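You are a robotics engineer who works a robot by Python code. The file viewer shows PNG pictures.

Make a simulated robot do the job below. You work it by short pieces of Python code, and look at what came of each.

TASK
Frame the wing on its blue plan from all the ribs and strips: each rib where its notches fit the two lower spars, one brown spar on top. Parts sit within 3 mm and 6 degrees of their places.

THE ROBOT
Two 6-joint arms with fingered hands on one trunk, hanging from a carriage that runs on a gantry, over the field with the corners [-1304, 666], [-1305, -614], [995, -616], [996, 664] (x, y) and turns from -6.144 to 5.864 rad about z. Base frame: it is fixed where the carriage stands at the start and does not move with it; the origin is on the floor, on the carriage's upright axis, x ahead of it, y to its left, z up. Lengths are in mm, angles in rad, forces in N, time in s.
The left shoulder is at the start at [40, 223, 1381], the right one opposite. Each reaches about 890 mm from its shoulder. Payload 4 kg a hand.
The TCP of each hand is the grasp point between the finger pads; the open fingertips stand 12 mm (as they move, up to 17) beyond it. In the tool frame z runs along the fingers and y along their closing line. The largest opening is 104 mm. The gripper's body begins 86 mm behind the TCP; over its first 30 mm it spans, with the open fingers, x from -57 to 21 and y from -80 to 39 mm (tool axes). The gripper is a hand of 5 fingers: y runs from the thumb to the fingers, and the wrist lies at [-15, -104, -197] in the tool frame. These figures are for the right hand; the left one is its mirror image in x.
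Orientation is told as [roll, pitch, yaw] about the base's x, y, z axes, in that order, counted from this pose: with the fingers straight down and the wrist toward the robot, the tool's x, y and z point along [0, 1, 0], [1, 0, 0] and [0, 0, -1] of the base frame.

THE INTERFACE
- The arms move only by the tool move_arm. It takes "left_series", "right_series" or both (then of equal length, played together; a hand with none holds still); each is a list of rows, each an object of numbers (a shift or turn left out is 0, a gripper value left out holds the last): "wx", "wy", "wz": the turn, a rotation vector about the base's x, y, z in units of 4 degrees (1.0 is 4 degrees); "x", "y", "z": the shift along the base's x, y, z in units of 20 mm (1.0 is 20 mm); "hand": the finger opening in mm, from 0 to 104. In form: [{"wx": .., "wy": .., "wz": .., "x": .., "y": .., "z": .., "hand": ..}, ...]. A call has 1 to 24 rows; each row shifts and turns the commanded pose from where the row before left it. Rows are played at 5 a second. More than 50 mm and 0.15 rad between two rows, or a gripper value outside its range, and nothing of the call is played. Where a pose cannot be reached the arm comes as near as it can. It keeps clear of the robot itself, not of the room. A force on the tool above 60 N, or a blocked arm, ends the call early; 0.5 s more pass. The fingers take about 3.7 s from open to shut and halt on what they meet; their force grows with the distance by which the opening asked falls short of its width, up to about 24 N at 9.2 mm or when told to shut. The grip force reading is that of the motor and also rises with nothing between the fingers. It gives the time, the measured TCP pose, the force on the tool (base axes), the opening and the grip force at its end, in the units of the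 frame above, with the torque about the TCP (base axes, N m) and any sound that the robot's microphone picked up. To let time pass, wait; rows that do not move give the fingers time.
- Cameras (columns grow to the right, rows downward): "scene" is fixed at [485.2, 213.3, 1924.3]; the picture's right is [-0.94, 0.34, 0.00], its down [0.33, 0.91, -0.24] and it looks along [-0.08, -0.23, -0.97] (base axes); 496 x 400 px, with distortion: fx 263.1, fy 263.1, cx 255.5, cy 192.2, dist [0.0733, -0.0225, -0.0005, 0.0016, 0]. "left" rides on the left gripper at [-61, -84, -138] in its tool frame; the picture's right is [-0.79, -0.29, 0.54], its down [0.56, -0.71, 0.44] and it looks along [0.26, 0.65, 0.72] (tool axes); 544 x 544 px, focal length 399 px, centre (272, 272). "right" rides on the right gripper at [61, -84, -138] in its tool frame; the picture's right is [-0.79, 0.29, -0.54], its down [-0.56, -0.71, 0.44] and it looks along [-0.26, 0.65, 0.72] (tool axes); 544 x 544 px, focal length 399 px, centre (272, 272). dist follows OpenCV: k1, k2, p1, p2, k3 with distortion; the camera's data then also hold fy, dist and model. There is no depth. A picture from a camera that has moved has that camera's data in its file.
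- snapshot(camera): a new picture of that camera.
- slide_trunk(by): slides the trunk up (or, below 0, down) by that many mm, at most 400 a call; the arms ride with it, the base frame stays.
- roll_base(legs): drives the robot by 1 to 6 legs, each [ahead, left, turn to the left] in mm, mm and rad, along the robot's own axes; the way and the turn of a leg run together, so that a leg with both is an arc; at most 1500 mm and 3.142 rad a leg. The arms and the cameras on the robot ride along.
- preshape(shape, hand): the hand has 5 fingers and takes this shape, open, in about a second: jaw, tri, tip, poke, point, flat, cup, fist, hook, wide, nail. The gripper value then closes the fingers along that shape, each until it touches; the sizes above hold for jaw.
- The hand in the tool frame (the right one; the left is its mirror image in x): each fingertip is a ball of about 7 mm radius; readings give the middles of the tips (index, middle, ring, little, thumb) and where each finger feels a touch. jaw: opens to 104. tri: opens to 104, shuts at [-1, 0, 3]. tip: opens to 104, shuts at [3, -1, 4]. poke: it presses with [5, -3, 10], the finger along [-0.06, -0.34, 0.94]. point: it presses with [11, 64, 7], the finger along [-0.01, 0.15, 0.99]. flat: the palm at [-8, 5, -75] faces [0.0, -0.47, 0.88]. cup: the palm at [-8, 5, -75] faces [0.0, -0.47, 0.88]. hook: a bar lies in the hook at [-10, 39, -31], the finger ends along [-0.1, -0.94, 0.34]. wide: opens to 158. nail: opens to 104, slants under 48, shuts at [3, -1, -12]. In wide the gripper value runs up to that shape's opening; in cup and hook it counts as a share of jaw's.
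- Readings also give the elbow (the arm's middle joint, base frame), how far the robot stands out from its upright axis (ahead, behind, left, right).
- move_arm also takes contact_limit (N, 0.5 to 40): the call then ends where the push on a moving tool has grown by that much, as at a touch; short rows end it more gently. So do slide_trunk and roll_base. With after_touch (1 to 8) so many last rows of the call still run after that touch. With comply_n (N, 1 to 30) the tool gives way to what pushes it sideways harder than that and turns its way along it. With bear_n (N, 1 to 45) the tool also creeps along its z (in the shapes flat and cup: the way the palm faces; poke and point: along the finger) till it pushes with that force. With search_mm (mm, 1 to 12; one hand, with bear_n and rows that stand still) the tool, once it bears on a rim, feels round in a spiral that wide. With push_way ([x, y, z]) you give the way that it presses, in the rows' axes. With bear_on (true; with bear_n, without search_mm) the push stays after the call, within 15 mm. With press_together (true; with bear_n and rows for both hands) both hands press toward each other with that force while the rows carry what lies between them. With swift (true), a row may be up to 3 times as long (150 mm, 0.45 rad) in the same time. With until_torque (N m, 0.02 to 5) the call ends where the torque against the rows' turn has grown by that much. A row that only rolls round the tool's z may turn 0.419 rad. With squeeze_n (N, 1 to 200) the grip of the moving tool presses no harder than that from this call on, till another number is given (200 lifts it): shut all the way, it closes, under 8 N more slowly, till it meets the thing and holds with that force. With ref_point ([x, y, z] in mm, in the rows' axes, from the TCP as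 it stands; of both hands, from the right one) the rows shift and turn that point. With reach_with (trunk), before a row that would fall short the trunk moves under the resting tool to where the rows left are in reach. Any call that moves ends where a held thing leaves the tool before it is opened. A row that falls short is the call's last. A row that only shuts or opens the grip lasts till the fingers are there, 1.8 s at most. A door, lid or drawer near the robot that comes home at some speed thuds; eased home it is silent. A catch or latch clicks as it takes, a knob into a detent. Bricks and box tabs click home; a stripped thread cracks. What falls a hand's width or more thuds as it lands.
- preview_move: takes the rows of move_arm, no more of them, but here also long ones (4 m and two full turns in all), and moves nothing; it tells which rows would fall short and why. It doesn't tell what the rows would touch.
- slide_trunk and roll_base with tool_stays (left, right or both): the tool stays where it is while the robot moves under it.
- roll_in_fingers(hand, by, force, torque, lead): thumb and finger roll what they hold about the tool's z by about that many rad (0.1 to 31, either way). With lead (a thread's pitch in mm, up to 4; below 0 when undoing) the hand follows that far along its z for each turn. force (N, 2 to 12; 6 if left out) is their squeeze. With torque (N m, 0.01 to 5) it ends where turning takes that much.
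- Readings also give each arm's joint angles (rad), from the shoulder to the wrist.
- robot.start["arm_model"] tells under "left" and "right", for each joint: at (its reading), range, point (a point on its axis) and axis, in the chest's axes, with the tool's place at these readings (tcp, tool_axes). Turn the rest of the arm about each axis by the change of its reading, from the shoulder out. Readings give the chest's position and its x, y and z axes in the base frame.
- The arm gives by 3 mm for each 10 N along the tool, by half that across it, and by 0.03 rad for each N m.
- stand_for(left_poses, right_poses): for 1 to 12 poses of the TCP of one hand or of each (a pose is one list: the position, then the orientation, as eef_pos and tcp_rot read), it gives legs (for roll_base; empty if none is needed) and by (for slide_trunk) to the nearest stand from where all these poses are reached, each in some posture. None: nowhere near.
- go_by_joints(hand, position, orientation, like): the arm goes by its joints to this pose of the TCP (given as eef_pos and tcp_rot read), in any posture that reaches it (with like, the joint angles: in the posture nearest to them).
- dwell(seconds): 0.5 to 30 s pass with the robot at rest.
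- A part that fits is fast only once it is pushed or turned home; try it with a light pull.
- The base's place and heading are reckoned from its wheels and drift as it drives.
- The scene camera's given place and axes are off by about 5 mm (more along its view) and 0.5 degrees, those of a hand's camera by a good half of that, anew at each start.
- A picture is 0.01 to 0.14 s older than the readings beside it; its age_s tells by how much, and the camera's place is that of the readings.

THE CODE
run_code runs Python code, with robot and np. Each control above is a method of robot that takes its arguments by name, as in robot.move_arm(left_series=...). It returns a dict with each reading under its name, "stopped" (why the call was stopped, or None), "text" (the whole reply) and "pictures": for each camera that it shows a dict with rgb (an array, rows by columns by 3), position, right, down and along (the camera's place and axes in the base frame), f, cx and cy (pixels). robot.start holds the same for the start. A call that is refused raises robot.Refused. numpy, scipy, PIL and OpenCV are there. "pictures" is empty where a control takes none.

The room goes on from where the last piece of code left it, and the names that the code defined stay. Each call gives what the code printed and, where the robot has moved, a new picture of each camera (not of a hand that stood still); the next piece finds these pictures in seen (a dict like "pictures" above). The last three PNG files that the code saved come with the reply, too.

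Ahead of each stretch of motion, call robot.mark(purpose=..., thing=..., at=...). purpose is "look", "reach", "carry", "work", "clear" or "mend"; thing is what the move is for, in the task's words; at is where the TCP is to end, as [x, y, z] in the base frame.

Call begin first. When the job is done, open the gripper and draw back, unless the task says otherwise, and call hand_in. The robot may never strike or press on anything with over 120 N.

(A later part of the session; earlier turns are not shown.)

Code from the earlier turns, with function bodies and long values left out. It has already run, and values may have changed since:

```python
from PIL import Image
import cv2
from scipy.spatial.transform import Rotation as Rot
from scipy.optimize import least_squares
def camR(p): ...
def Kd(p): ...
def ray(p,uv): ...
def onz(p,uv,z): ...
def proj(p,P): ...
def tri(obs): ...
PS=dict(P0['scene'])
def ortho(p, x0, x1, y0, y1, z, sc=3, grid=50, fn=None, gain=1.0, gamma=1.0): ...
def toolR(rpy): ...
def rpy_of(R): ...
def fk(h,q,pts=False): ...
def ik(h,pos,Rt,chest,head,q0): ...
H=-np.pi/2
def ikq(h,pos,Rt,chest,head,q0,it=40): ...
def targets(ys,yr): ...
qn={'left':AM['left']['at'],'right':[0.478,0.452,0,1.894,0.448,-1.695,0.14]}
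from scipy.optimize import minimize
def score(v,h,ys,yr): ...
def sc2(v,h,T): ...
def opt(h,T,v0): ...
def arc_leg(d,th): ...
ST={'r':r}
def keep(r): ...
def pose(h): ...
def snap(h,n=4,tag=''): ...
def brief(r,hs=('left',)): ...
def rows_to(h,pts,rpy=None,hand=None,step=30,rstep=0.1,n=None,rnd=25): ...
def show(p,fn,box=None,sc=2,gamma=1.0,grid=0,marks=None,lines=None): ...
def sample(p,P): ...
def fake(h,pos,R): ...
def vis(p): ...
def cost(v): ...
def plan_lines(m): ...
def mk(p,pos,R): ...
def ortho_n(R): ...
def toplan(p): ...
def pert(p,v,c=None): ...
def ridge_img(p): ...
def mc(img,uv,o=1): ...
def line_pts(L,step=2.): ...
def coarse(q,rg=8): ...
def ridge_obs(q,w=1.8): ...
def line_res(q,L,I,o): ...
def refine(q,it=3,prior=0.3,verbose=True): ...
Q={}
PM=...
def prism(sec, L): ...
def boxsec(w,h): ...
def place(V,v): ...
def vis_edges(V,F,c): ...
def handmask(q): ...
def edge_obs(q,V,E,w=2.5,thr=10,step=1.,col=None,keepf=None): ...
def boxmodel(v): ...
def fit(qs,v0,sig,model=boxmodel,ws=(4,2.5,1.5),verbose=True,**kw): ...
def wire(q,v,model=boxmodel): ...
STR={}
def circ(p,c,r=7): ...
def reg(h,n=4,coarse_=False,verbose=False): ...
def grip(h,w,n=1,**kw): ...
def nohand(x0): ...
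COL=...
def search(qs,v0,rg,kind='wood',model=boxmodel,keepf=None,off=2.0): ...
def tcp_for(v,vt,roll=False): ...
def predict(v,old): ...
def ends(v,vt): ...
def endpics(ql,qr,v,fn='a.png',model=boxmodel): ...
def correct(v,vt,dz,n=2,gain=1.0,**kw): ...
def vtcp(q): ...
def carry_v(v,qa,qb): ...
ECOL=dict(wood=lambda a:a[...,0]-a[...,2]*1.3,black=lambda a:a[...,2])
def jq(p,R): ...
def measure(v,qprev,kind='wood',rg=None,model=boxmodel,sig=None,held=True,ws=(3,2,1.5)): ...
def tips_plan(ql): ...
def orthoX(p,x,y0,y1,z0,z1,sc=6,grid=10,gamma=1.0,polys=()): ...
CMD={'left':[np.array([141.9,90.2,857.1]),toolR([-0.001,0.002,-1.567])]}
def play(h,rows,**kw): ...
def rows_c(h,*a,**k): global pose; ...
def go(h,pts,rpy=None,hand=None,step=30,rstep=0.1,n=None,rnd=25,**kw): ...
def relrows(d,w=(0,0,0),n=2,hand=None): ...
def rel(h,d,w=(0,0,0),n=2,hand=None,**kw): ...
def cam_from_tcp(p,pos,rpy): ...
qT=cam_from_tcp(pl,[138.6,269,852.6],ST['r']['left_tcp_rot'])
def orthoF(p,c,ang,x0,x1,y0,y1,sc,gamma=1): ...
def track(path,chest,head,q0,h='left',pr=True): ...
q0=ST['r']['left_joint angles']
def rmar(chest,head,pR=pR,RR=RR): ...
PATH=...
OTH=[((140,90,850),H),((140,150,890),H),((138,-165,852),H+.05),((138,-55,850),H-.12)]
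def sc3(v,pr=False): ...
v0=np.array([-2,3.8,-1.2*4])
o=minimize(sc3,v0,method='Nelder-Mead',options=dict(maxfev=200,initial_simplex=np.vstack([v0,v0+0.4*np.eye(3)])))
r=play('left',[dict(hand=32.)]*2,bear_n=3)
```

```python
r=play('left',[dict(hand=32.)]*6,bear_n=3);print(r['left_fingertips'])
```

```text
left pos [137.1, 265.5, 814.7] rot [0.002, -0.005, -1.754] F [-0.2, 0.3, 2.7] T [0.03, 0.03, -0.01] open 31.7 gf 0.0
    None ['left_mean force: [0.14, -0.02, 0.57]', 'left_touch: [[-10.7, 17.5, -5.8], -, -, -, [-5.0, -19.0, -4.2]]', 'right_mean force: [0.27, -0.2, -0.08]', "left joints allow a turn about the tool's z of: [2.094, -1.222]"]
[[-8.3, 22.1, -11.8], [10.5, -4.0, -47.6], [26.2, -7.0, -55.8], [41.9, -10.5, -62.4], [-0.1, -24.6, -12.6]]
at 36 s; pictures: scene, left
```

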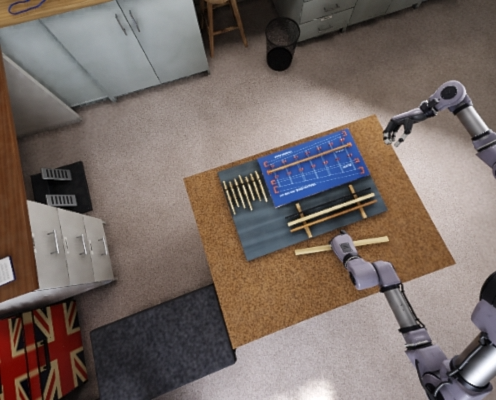

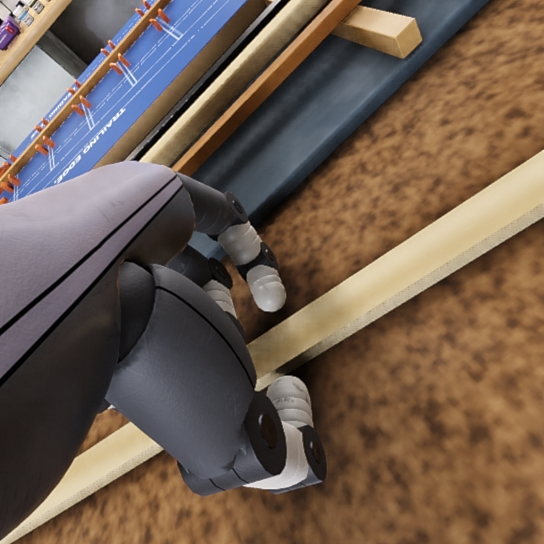

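```python
r=play('left',[dict(hand=0.)]*3,bear_n=3,squeeze_n=5);print(r['left_fingertips'])
CMD['left'][0][2]=r['left_eef_pos'][2]
pg=snap('left');snap('scene');show(pg,'a.png',sc=2)
if r['left_opening']>10 and r['left_finger_force']>3:
    robot.mark(purpose='carry',thing='trailing edge strip',at=[112,-13,838])
    r=rel('left',[0,0,32],n=5);print(r['left_fingertips'])
    pl=snap('left');show(pl,'b.png',sc=2)
```

```text
left pos [137.2, 265.0, 814.6] rot [0.002, -0.005, -1.753] F [-0.3, -1.2, 2.4] T [0.0, 0.03, 0.08] open 16.1 gf 4.5
    None ['left_mean force: [-0.26, -0.27, 3.43]', 'left_touch: [[-8.5, 7.8, -7.2], -, -, -, [0.5, -12.8, -10.0]]', 'right_mean force: [-0.23, -0.18, -0.17]', "left joints allow a turn about the tool's z of: [2.094, -1.222]"]
[[-6.7, 13.2, -11.7], [10.9, -3.5, -56.3], [27.4, -6.2, -63.2], [41.8, -8.6, -68.2], [-0.6, -17.4, -13.2]]
left pos [137.5, 266.7, 844.3] rot [0.002, -0.003, -1.754] F [0.2, -0.1, -0.6] T [0.02, -0.02, -0.03] open 15.8 gf 4.5
    None ['left_touch: [[-4.6, 8.2, -6.8], -, -, -, [1.0, -11.1, -11.0]]', "left joints allow a turn about the tool's z of: [2.094, -1.047]"]
[[-6.7, 13.2, -11.7], [9.8, -2.8, -57.1], [26.6, -6.0, -64.2], [42.1, -9.0, -69.1], [0.2, -17.6, -13.2]]
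at 40 s; pictures: scene, left, a.png, b.png
```

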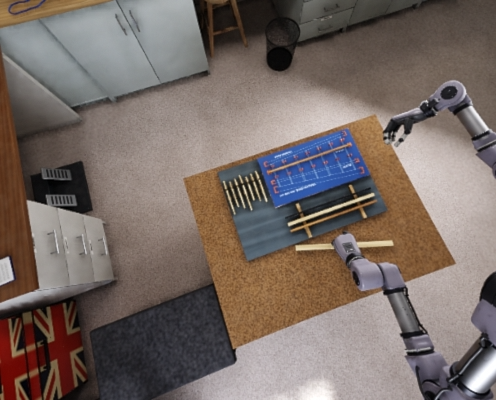

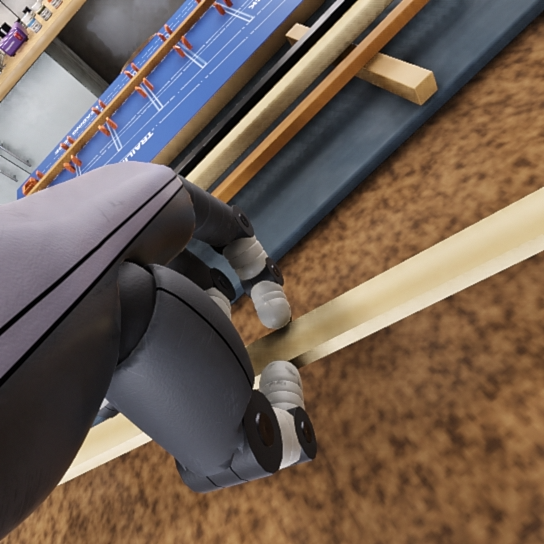

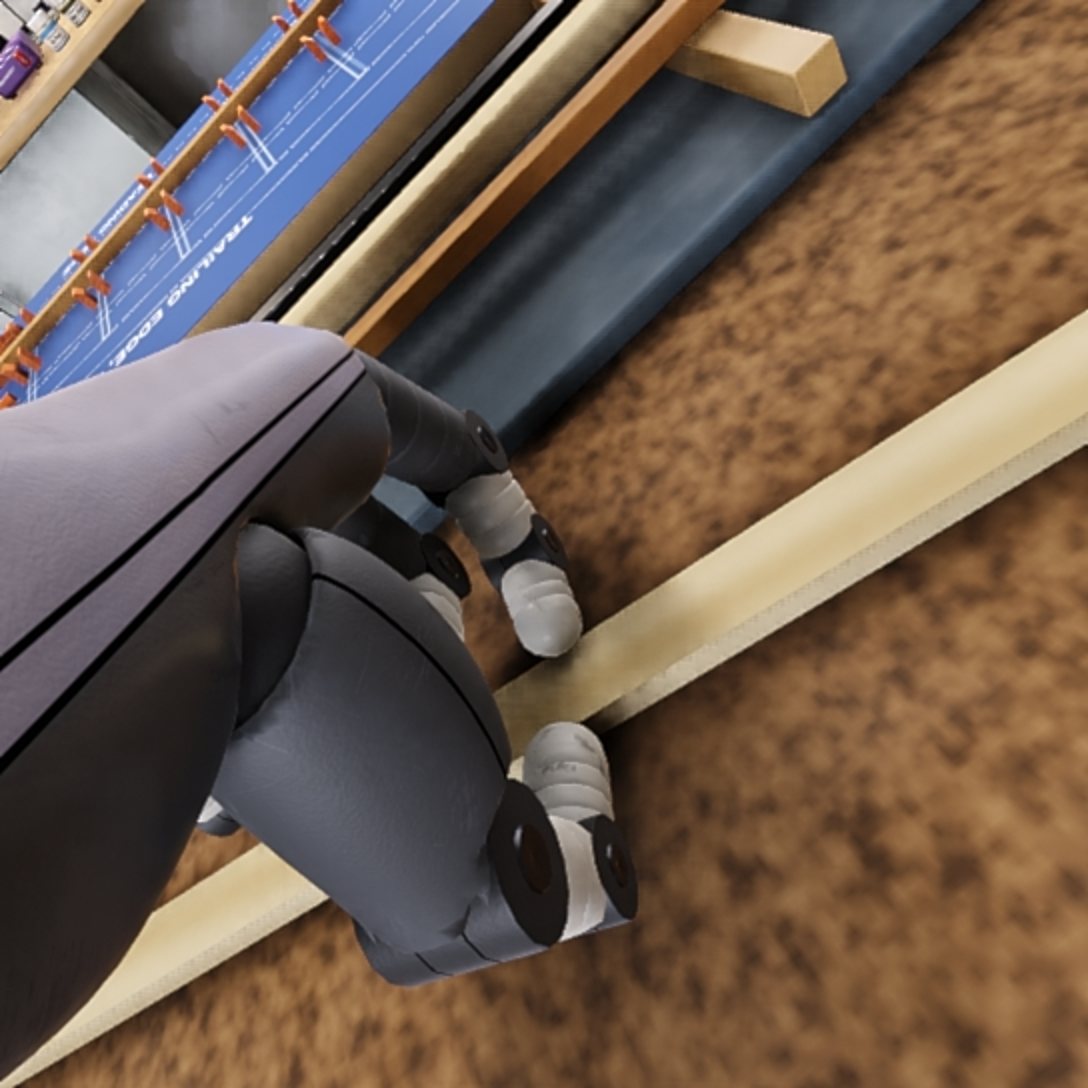

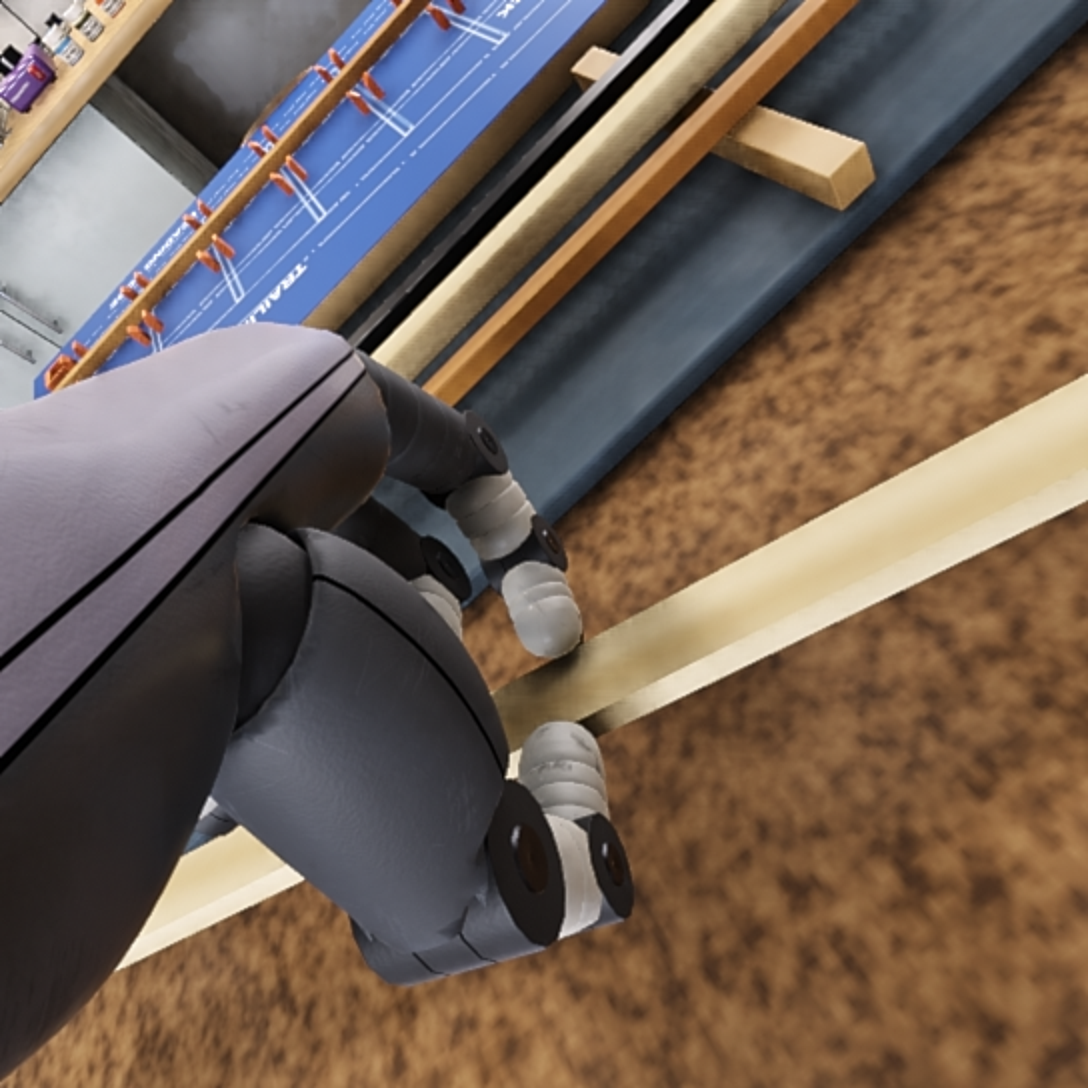

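```python
_hm=handmask
def handmask(q):
    if q['cam']=='scene': return np.zeros((544,544),np.uint8)
    m=_hm(q)
    if q['cam']=='left':
        cv2.fillPoly(m,[np.array([(0,544),(10,544),(62,490),(125,410),(100,380)],np.int32)],1)
        if q.get('tips') is not None and q['tips'][0][2]<-5: cv2.fillPoly(m,[np.array([(105,405),(185,500),(330,480),(330,400)],np.int32)],1)
    return m
def virt(p):
    a=np.array([140,80,835.])-p['position'];a/=np.linalg.norm(a);r_=np.cross(a,[0,1,0]);r_/=np.linalg.norm(r_);d=np.cross(a,r_)
    U,V_=np.meshgrid(np.arange(544)-272.,np.arange(544)-272.);P=p['position']+U[...,None]*r_+V_[...,None]*d+800*a
    return dict(rgb=sample(p,P),position=np.array(p['position'])-[121,-105.5,838],right=r_,down=d,along=a,f=800,cx=272,cy=272,cam='scene')
ECOL['pale']=lambda a:a[...,1]
COL['pale']=lambda a:np.clip((a[...,1]-135)/45,0,1)*np.clip((a[...,0]-a[...,2]+10)/20,0,1)
def temodel(v):
    # origin on the bottom face, thick side at -y
    V,F=prism([(-v[7]/2,0),(v[7]/2,0),(v[7]/2,3),(-v[7]/2,v[8])],v[6]);return place(V,v),F
TE0=np.array([17.8,386.5,-23.2,0,0,np.pi-.188,380,20,8])
TE0=fit([qT],TE0,[2,2,.3,.001,.001,.01,.01,.01,.01],temodel,col=ECOL['pale'])
qs0=virt(PS)
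objs=[(STR['b1'],boxmodel),(STR['le'],boxmodel),(STR['b2'],boxmodel),(TE0,temodel)]
for w in (5,4,3):
    D=[]
    for vv,md in objs:
        V,F=md(vv);E=np.array(vis_edges(V,F,qs0['position'])[0]);D.append((V[E],)+edge_obs(qs0,V,E,w,thr=3,col=ECOL['pale']))
    o=least_squares(lambda u:np.concatenate([line_res(pert(qs0,u),*d) for d in D]+[u*[.2,.2,.2,1,1,.3]]),np.zeros(6),loss='soft_l1',f_scale=.7);qs0=pert(qs0,o.x);print(o.x,np.sqrt(np.mean(o.fun**2)))
def scn(n=6): return mk(virt(snap('scene',n)),qs0['position'],camR(qs0))
qs=scn();qT2=cam_from_tcp(pl,[137.4,266.6,845],ST['r']['left_tcp_rot'])
kf=lambda q,P:np.abs(P[:,0]-(18 if q['cam']=='left' else 0))>(22 if q['cam']=='left' else 75)
v=search([qT2,qs],TE0+[0,0,30.5,0,0,.05,0,0,0],[0,3,3,0,.15,.12],'pale',temodel,kf);print(v)
v=fit([qT2,qs],v,[1,1,1,.03,.03,.03,.01,.01,.01],temodel,keepf=kf,col=ECOL['pale'],thr=3);print(v[5]-np.pi)
show(qs,'a.png',sc=2,lines=wire(qs,v,temodel));show(qT2,'b.png',sc=2,lines=wire(qT2,v,temodel))
```

```text
fit [ 16.94 386.82 -22.54] rpy mrad [   0.4    0.  2953.5] [380.    20.01   8.  ] [399] rms 0.28
[-0.482  0.672 -4.033 -0.849 -0.327  1.458] 1.1153990948440928
[-0.045 -0.045 -1.615  0.246  1.398  0.101] 0.507454049884897
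[-0.002 -0.01  -0.246  0.143  0.332 -0.011] 0.5081279900583698
[ 16.94  386.801   4.959   0.      0.057   2.883 380.     20.006   8.   ]
fit [ 17.04 387.79   6.12] rpy mrad [ -72.1    7.3 2858.1] [380.    20.01   8.  ] [206, 496] rms 0.28
-0.2834682565998059
at 40 s; pictures: a.png, b.png
```

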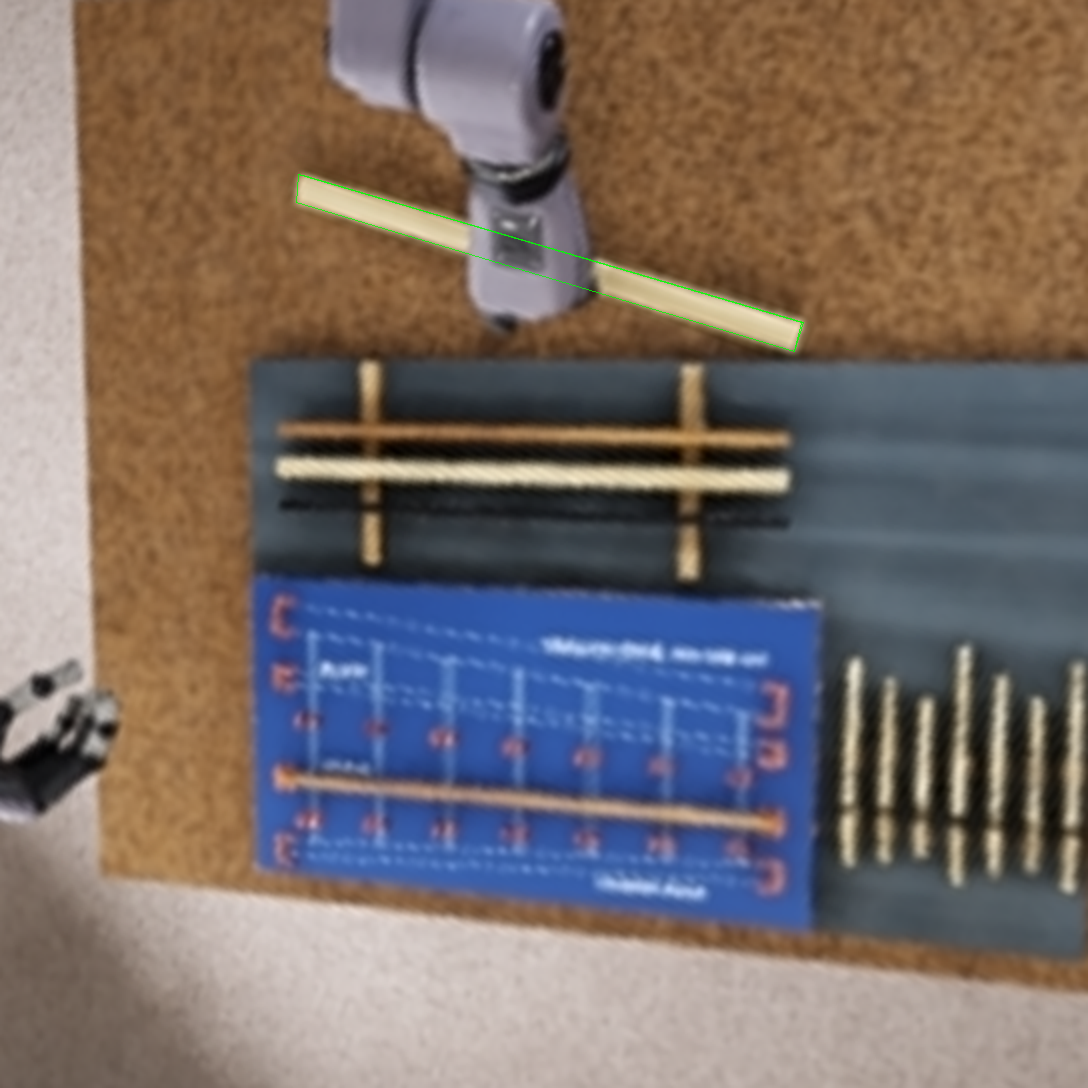

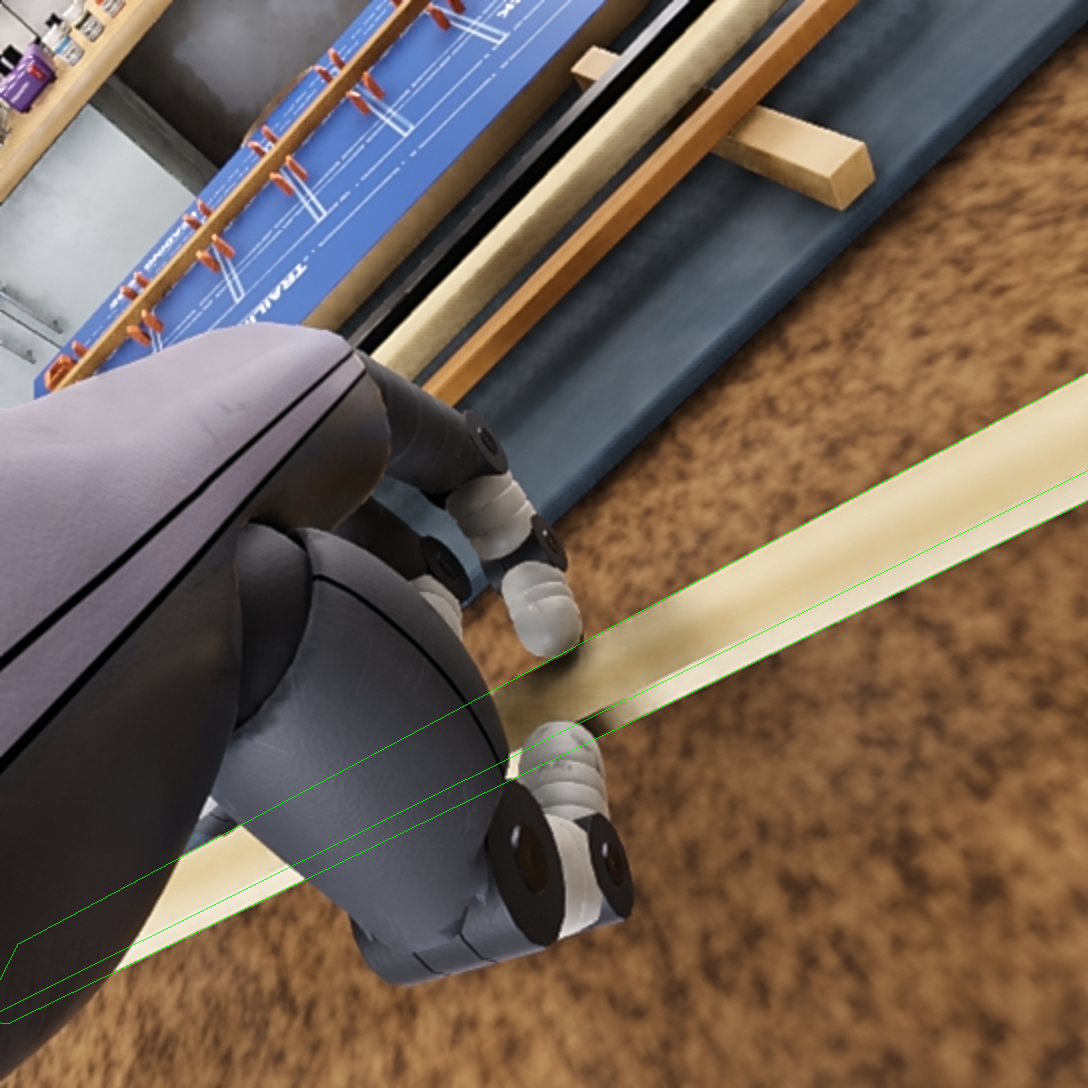

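```python
c2=np.array([-310,338,1382.]);h2=-1.14
print(rmar(c2,h2))
track([((112,-14,z),y) for z,y in ((865,1.56),(848,1.56),(838,1.56),(838,1.66))],c2,h2,[0.7,-0.1,0,0.7,-0.3,-1.9,2.8])
print(np.round(track(OTH,c2,h2,qn['left'],pr=False)[1],2))
def base_now():
    r=ST['r'];A=np.array(r['chest axes']);return np.array(r['chest position']),np.arctan2(A[0][1],A[0][0])
def drive_to(c,h,**kw):
    c0,h0=base_now();d=Rot.from_euler('z',-h0).as_matrix()@(np.r_[c[:2],0]-np.r_[c0[:2],0])
    r=keep(robot.roll_base(legs=[arc_leg(d[:2],h-h0)],**kw));brief(r,('left','right'));print(base_now())
    for hh in ('left','right'): CMD[hh]=list(pose(hh))
    return r
r=drive_to(c2,h2,tool_stays='right')
```

```text
(np.float64(0.09038596158624292), array([ 0.031, -0.31 ,  0.   ,  1.955,  0.407, -1.766,  0.573]))
    [112 -14 865] 1.56 [ 0.69 -0.17  0.    0.67 -0.33 -1.99  2.82] 0.02
    [112 -14 848] 1.56 [ 0.72 -0.17  0.    0.57 -0.32 -1.91  2.84] 0.09
    [112 -14 838] 1.56 [ 0.75 -0.17  0.    0.49 -0.31 -1.86  2.86] 0.04
    [112 -14 838] 1.66 [ 0.78 -0.15  0.    0.43 -0.24 -1.86  2.95] -0.02
[0.62 0.39 0.33 0.47]
left pos [66.0, 273.7, 845.3] rot [0.002, 0.001, -1.384] F [-0.3, -0.6, 0.8] T [0.0, -0.02, -0.01] open 14.7 gf 4.6
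right pos [-164.8, -34.5, 960.7] rot [0.903, 0.581, -1.055] F [-0.4, 1.1, -0.1] T [0.01, 0.01, 0.03] open 19.8 gf 0.0
    None ['left_touch: [[-6.9, 7.4, -6.4], -, -, -, [0.8, -10.8, -10.0]]']
(array([-307.2,  339.5, 1380.4]), np.float64(-1.1362653973358996))
at 44 s; pictures: scene, left
```

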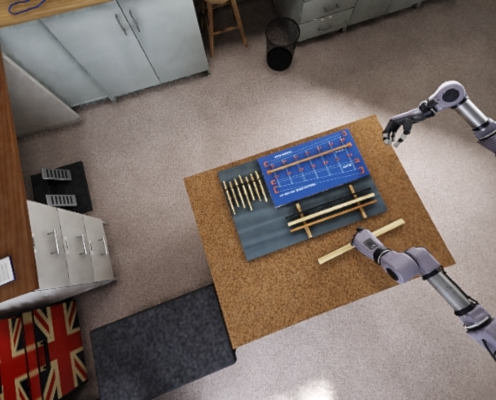

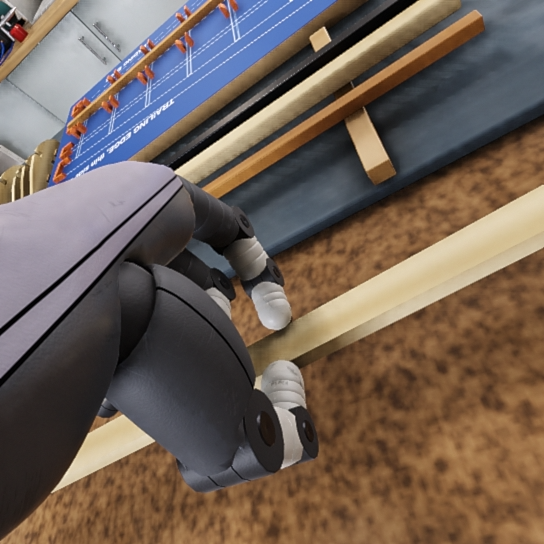

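```python
p3=snap('left');qs=scn();qT3=cam_from_tcp(p3,ST['r']['left_eef_pos'],ST['r']['left_tcp_rot'])
vp=carry_v(v,qT2,qT3);print(vp)
kf=lambda q,P:np.abs(P[:,0]-(-54 if q['cam']=='left' else -75))>(22 if q['cam']=='left' else 75)
v3=search([qT3,qs],vp,[0,3,3,0,.1,.08],'pale',temodel,kf)
v3=fit([qT3,qs],v3,[1,1,1,.1,.03,.03,.01,.01,.01],temodel,keepf=kf,col=ECOL['pale'],thr=3,ws=(4,4,2.5,1.5))
ims=[]
for p in (pg,pl,p3):
    show(p,'t.png',(235,270,375,410),4,gamma=.7);ims.append(np.array(Image.open('t.png')))
Image.fromarray(np.hstack(ims)).save('t.png');show(qT3,'b.png',sc=2,lines=wire(qT3,v3,temodel));print(ST['r']['left_fingertips'])
```

```text
[-55.329 393.073   6.429  -0.076   0.007  -3.055 380.     20.007   8.   ]
fit [-55.12 393.65   6.79] rpy mrad [  -83.     10.2 -3041.2] [380.    20.01   8.  ] [212, 509] rms 0.31
[[-7.0, 11.7, -11.7], [9.8, -2.8, -57.1], [26.6, -6.0, -64.2], [42.3, -8.3, -70.4], [-0.5, -16.5, -12.5]]
at 44 s; pictures: t.png, b.png
```

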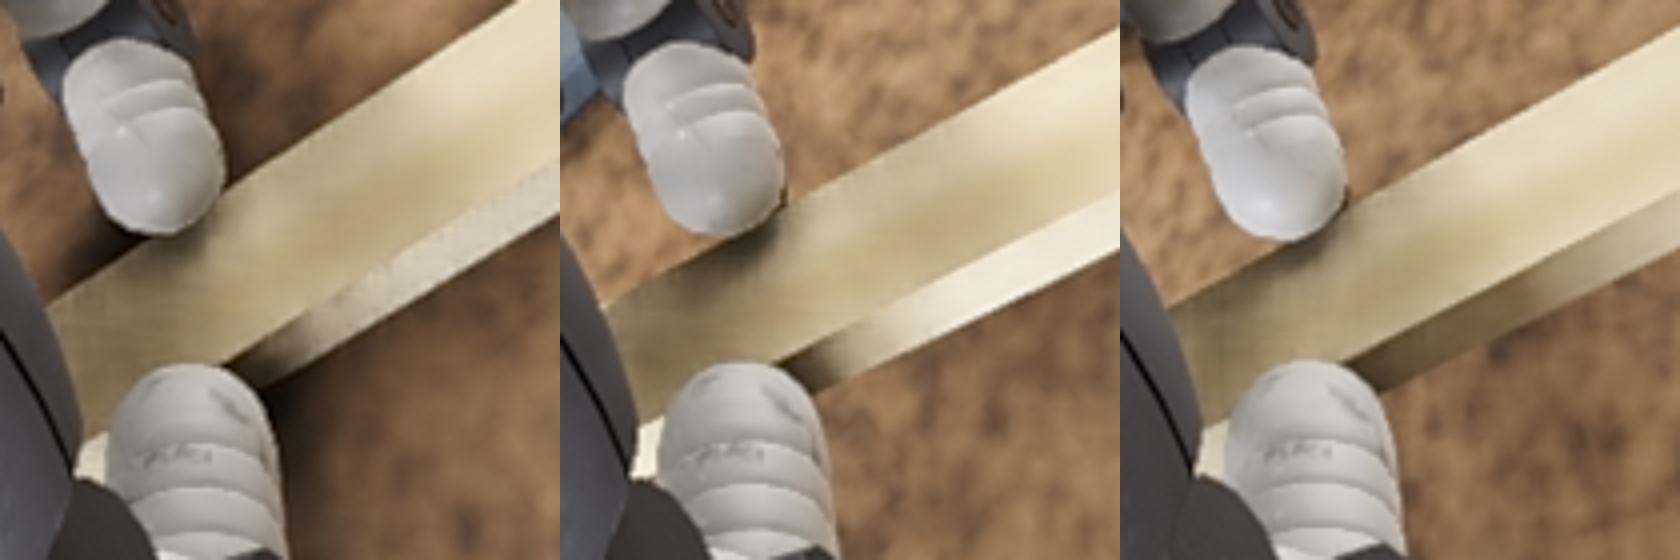

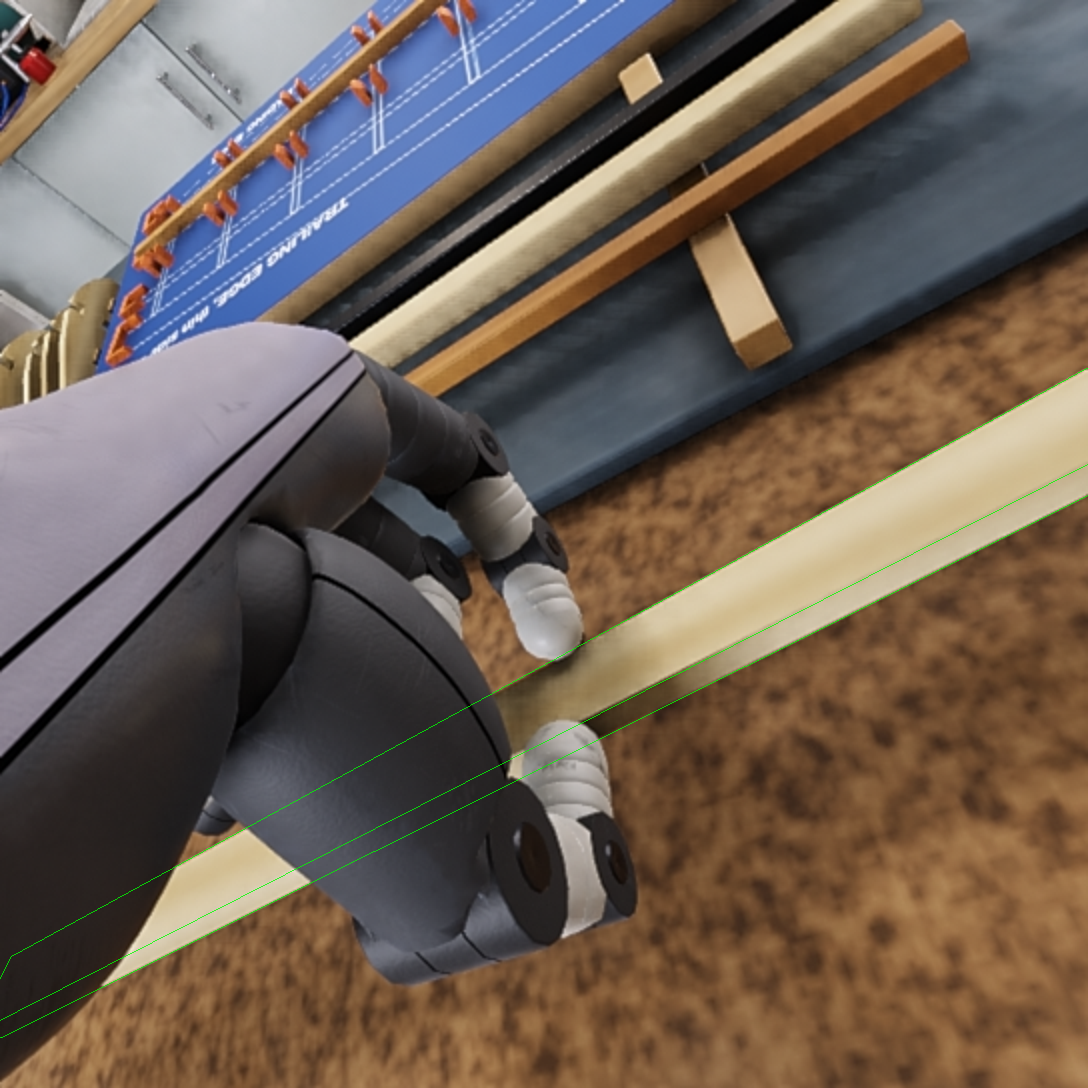

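```python
VTE=np.array([0,(PM['t0']+PM['t1'])/2,-0.6,0,0,np.arctan(PM['ts'])])
pt,Rt=tcp_for(v3,VTE+[0,0,13,0,0,0]);print(pt,rpy_of(Rt))
p0=CMD['left'][0]
rows=rows_c('left',[p0+[2,-15,25],[pt[0],pt[1]+22,866],pt],Rt,n=24,rnd=15)
w=np.array([0.35,0.7]+[1]*20+[0.7,0.35]);w/=w.sum();tot={k:sum(x[k] for x in rows) for k in ('wx','wy','wz')}
for x,wi in zip(rows,w):
    for k in tot:x[k]=float(tot[k]*wi)
print(max(x['wz'] for x in rows)*np.radians(4))
t=robot.preview_move(left_series=rows)['text'];print(t)
if 'every row is in reach' in t:
    r=play('left',rows);print(r['left_joint angles'])
    ql=reg('left',coarse_=True);qr=reg('right',coarse_=True);qs=scn()
    v=carry_v(v3,qT3,ql);print(v)
    show(ql,'a.png',sc=2,lines=wire(ql,v,temodel)+list(plan_lines(PM)));show(qr,'b.png',(0,40,400,440),3,lines=wire(qr,v,temodel))
```

```text
[111.484 -10.608 850.857] [-0.008  0.002  1.545]
0.1325389199454574
left hand would fall short: row 8, 9, 10, 11, 12, 13, 14, 15, 16, 17, 18, 19, 20, 21, 22, 23 (row 8: the arm would meet the robot's body; short by 8.0 mm and 0.07 rad; another posture of the arm reaches the last pose; with reach_with the robot looks for a place from which the rows are in reach)
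left fingertips at the last pose, as now bent (base frame): [[119.0, 2.0, 863.0], [101.0, -13.0, 908.0], [84.0, -15.0, 914.0], [68.0, -17.0, 920.0], [111.0, -27.0, 864.0]]
at 44 s; pictures: scene
```

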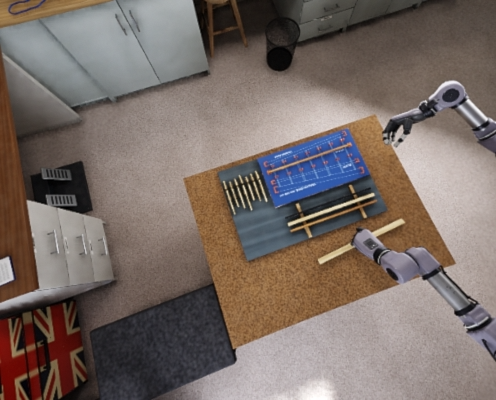

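```python
for via in ([130,200,868],[160,190,868],[190,170,868]):
    rows=rows_c('left',[p0+[8,-5,22],via,[pt[0]+10,pt[1]+15,864],pt],Rt,n=24,rnd=50)
    tot={k:sum(x[k] for x in rows) for k in ('wx','wy','wz')}
    for x,wi in zip(rows,w):
        for k in tot:x[k]=float(tot[k]*wi)
    t=robot.preview_move(left_series=rows)['text'];print(via,t.split('\n')[0])
    if 'every row' in t: break
P_=p0+20*np.cumsum([[x[k] for k in 'xyz'] for x in rows],0);Y_=-1.384+np.radians(4)*np.cumsum([x['wz'] for x in rows])
_=track(list(zip(P_,Y_)),*base_now(),ST['r']['left_joint angles'])
```

```text
[130, 200, 868] left hand would fall short: row 13, 14, 15, 16, 17, 18, 19, 20, 21, 22, 23 (row 13: the arm would meet the robot's body; short by 7.0 mm and 0.052 rad; another posture of the arm reaches the last pose; with reach_with the robot looks for a place from which the rows are in reach)
[160, 190, 868] left hand would fall short: row 16, 17, 18, 19, 20, 21, 22, 23 (row 16: the arm would meet the robot's body; short by 9.0 mm and 0.07 rad; another posture of the arm reaches the last pose; with reach_with the robot looks for a place from which the rows are in reach)
[190, 170, 868] every row is in reach
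    [ 67. 273. 848.] -1.34 [-0.85  0.35  0.    2.21  0.22 -0.69  0.02] 0.3
    [ 69. 272. 853.] -1.24 [-0.85  0.31  0.    2.22  0.13 -0.71  0.12] 0.29
    [ 73. 269. 861.] -1.11 [-0.84  0.25  0.    2.23  0.01 -0.75  0.26] 0.28
    [ 83. 261. 865.] -0.98 [-0.79  0.2   0.    2.23 -0.09 -0.81  0.39] 0.29
    [ 96. 250. 867.] -0.85 [-0.73  0.16  0.    2.2  -0.18 -0.88  0.51] 0.31
    [110. 238. 867.] -0.71 [-0.66  0.13  0.    2.17 -0.25 -0.95  0.62] 0.34
    [124. 226. 868.] -0.58 [-0.58  0.1   0.    2.13 -0.33 -1.03  0.73] 0.38
    [139. 214. 868.] -0.45 [-0.5   0.08  0.    2.08 -0.39 -1.11  0.84] 0.43
    [153. 201. 868.] -0.32 [-0.42  0.07  0.    2.03 -0.45 -1.19  0.94] 0.47
    [166. 188. 868.] -0.18 [-0.34  0.05  0.    1.96 -0.5  -1.27  1.04] 0.45
    [174. 171. 868.] -0.05 [-0.25  0.02  0.    1.89 -0.56 -1.35  1.14] 0.42
    [177. 152. 867.] 0.08 [-0.16 -0.02  0.    1.8  -0.63 -1.42  1.24] 0.38
    [174. 134. 867.] 0.21 [-0.07 -0.07  0.    1.72 -0.69 -1.49  1.34] 0.33
    [168. 116. 867.] 0.35 [ 0.   -0.11  0.    1.63 -0.75 -1.56  1.46] 0.29
    [161.  99. 866.] 0.48 [ 0.08 -0.14  0.    1.54 -0.79 -1.63  1.59] 0.26
    [153.  82. 866.] 0.61 [ 0.15 -0.17  0.    1.43 -0.8  -1.71  1.72] 0.23
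    [146.  64. 865.] 0.74 [ 0.23 -0.19  0.    1.33 -0.8  -1.78  1.86] 0.22
    [139.  47. 865.] 0.88 [ 0.31 -0.2   0.    1.21 -0.76 -1.84  2.01] 0.17
    [132.  29. 864.] 1.01 [ 0.4  -0.21  0.    1.09 -0.71 -1.89  2.17] 0.11
    [125.  14. 863.] 1.14 [ 0.48 -0.21  0.    0.97 -0.64 -1.93  2.34] 0.08
    [120.   3. 860.] 1.27 [ 0.56 -0.2   0.    0.85 -0.55 -1.95  2.5 ] 0.05
    [115.  -5. 856.] 1.41 [ 0.63 -0.19  0.    0.74 -0.45 -1.96  2.66] 0.05
    [113.  -9. 852.] 1.5 [ 0.67 -0.19  0.    0.66 -0.38 -1.95  2.77] 0.06
    [111. -11. 851.] 1.55 [ 0.69 -0.18  0.    0.62 -0.34 -1.94  2.82] 0.06
at 44 s; pictures: scene
```

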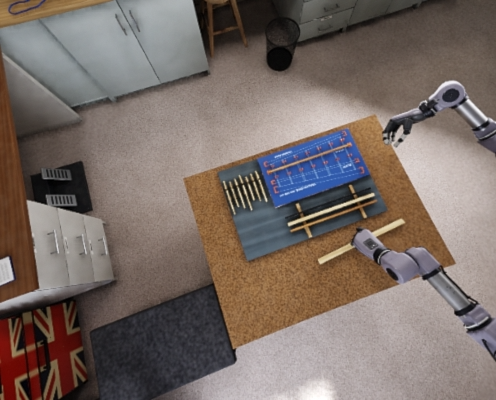

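```python
r=play('left',rows);print(r['left_joint angles'])
ql=reg('left',coarse_=True);qr=reg('right',coarse_=True);qs=scn()
v=carry_v(v3,qT3,ql);print(v)
show(ql,'a.png',sc=2,lines=wire(ql,v,temodel)+list(plan_lines(PM)));show(qr,'b.png',(0,40,400,440),3,lines=wire(qr,v,temodel))
```

```text
left pos [112.9, -11.0, 851.7] rot [-0.004, -0.004, 1.545] F [0.8, 0.6, -0.1] T [-0.02, 0.0, -0.01] open 14.6 gf 5.5
    None ['left_touch: [[-7.0, 7.9, -5.7], -, -, -, [0.7, -10.8, -10.8]]', "left joints allow a turn about the tool's z of: [0.524, -0.175]"]
[0.695, -0.182, 0.0, 0.618, -0.346, -1.941, 2.822]
reg left 32 428 rms 0.14 org [ 121.3  -119.51  840.22] [ 3.6 -0.4  0.4]
reg right 33 1224 rms 0.11 org [ 115.86 -118.62  843.25] [1.7 2.3 0.6]
[ -2.575 105.552  12.801  -0.081   0.002  -0.112 380.     20.008   8.   ]
at 49 s; pictures: scene, left, a.png, b.png
```

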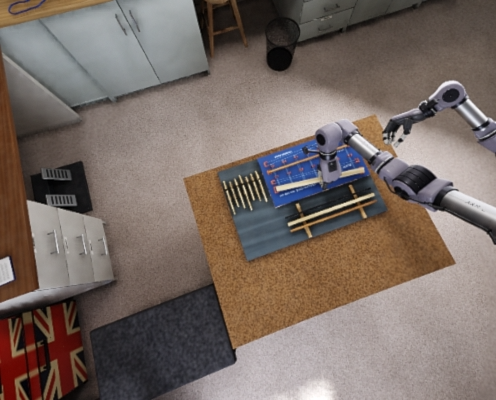

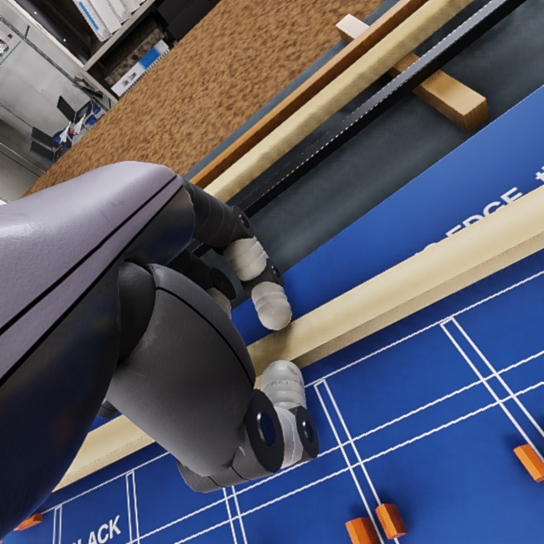

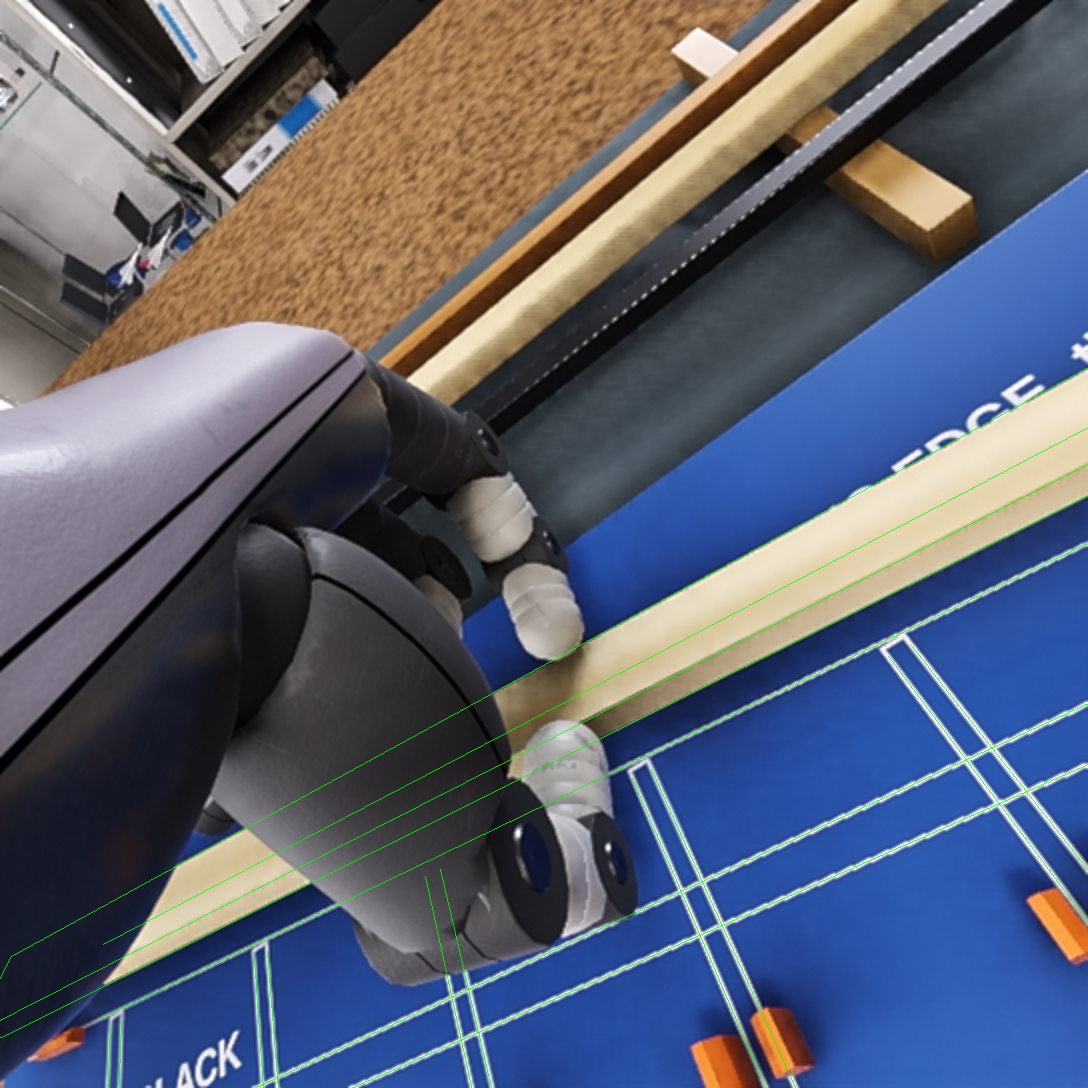

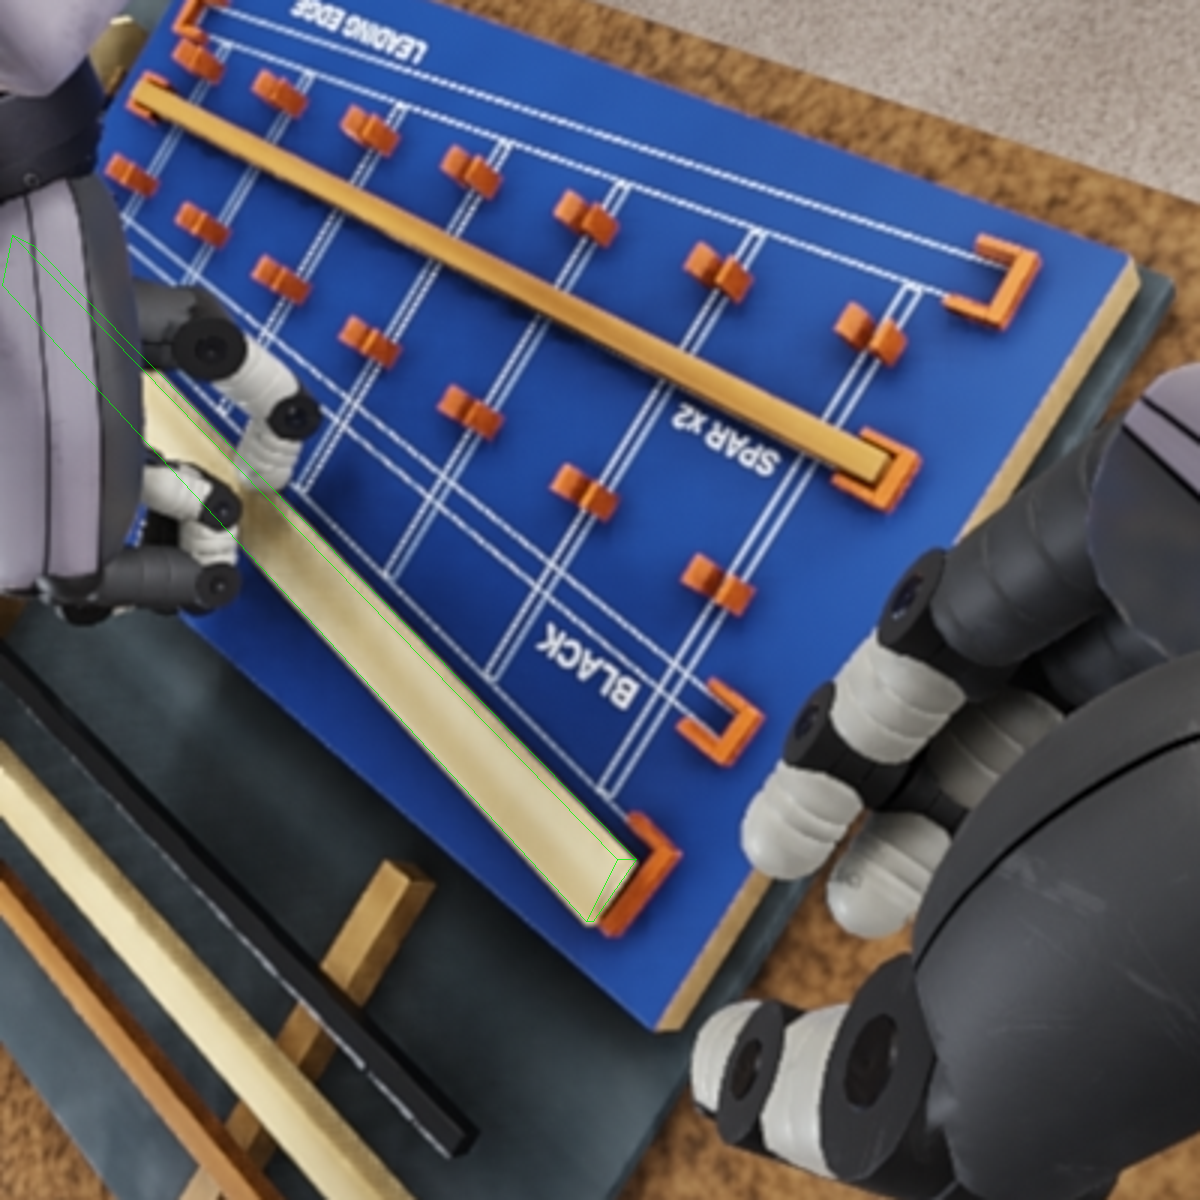

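```python
def ends(v,vt):
    Rt=Rot.from_euler('xyz',vt[3:6]).as_matrix();E=place(np.array([[-190,0,0],[190,0,0.]]),v)
    e=(E-vt[:3])@Rt-[[-190,0,0],[190,0,0]];print('  end errors root',e[0].round(2),'tip',e[1].round(2));return e
kfT=lambda q,P:(np.abs(P[:,0])>22) if q['cam']=='left' else ((P[:,0]<-25) if q['cam']=='right' else (P[:,0]>60))
v1=fit([ql,qr],v,[1,1,1,.03,.01,.01,.01,.01,.01],temodel,keepf=kfT,col=ECOL['wood'],ws=(2.5,1.5));ends(v1,VTE)
v2=fit([ql,qr],v,[1,1,1,.03,.01,.01,.01,.01,.01],temodel,keepf=kfT,col=ECOL['pale'],ws=(2.5,1.5));ends(v2,VTE)
v4=fit([ql,qr,qs],v,[1,1,1,.03,.01,.01,.01,.01,.01],temodel,keepf=kfT,col=ECOL['pale'],ws=(2.5,1.5));ends(v4,VTE)
show(qr,'b.png',(160,290,240,370),12,lines=wire(qr,v2,temodel))
ims=[orthoF(Q[5],np.r_[VTE[:2],z],VTE[5],-205,-170,-20,20,12) for z in (0,4.4)]+[orthoF(Q[3],np.r_[VTE[:2],z],VTE[5],170,205,-20,20,12) for z in (0,4.4)]
Image.fromarray(np.hstack([np.array(i) for i in ims])).save('a.png')
```

```text
fit [ -4.72 104.47  14.78] rpy mrad [ -38.5   -1.6 -113.1] [380.    20.01   8.  ] [202, 193] rms 0.26
  end errors root [-4.76  0.32 15.07] tip [-4.77 -0.07 15.69]
fit [ -3.33 106.38  11.58] rpy mrad [ -43.2    8.8 -110.3] [380.    20.01   8.  ] [193, 359] rms 0.22
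  end errors root [-3.59  1.83 13.85] tip [-3.61  2.53 10.51]
fit [ -2.96 106.07  12.05] rpy mrad [ -47.1    2.7 -113.2] [380.    20.01   8.  ] [197, 357, 281] rms 0.29
  end errors root [-3.2   2.12 13.16] tip [-3.2   1.7  12.13]
cam in frame [-335.994  -95.29   274.008]
cam in frame [-335.994  -95.29   269.608]
cam in frame [ 65.642 155.752 296.463]
cam in frame [ 65.642 155.752 292.063]
at 49 s; pictures: b.png, a.png
```

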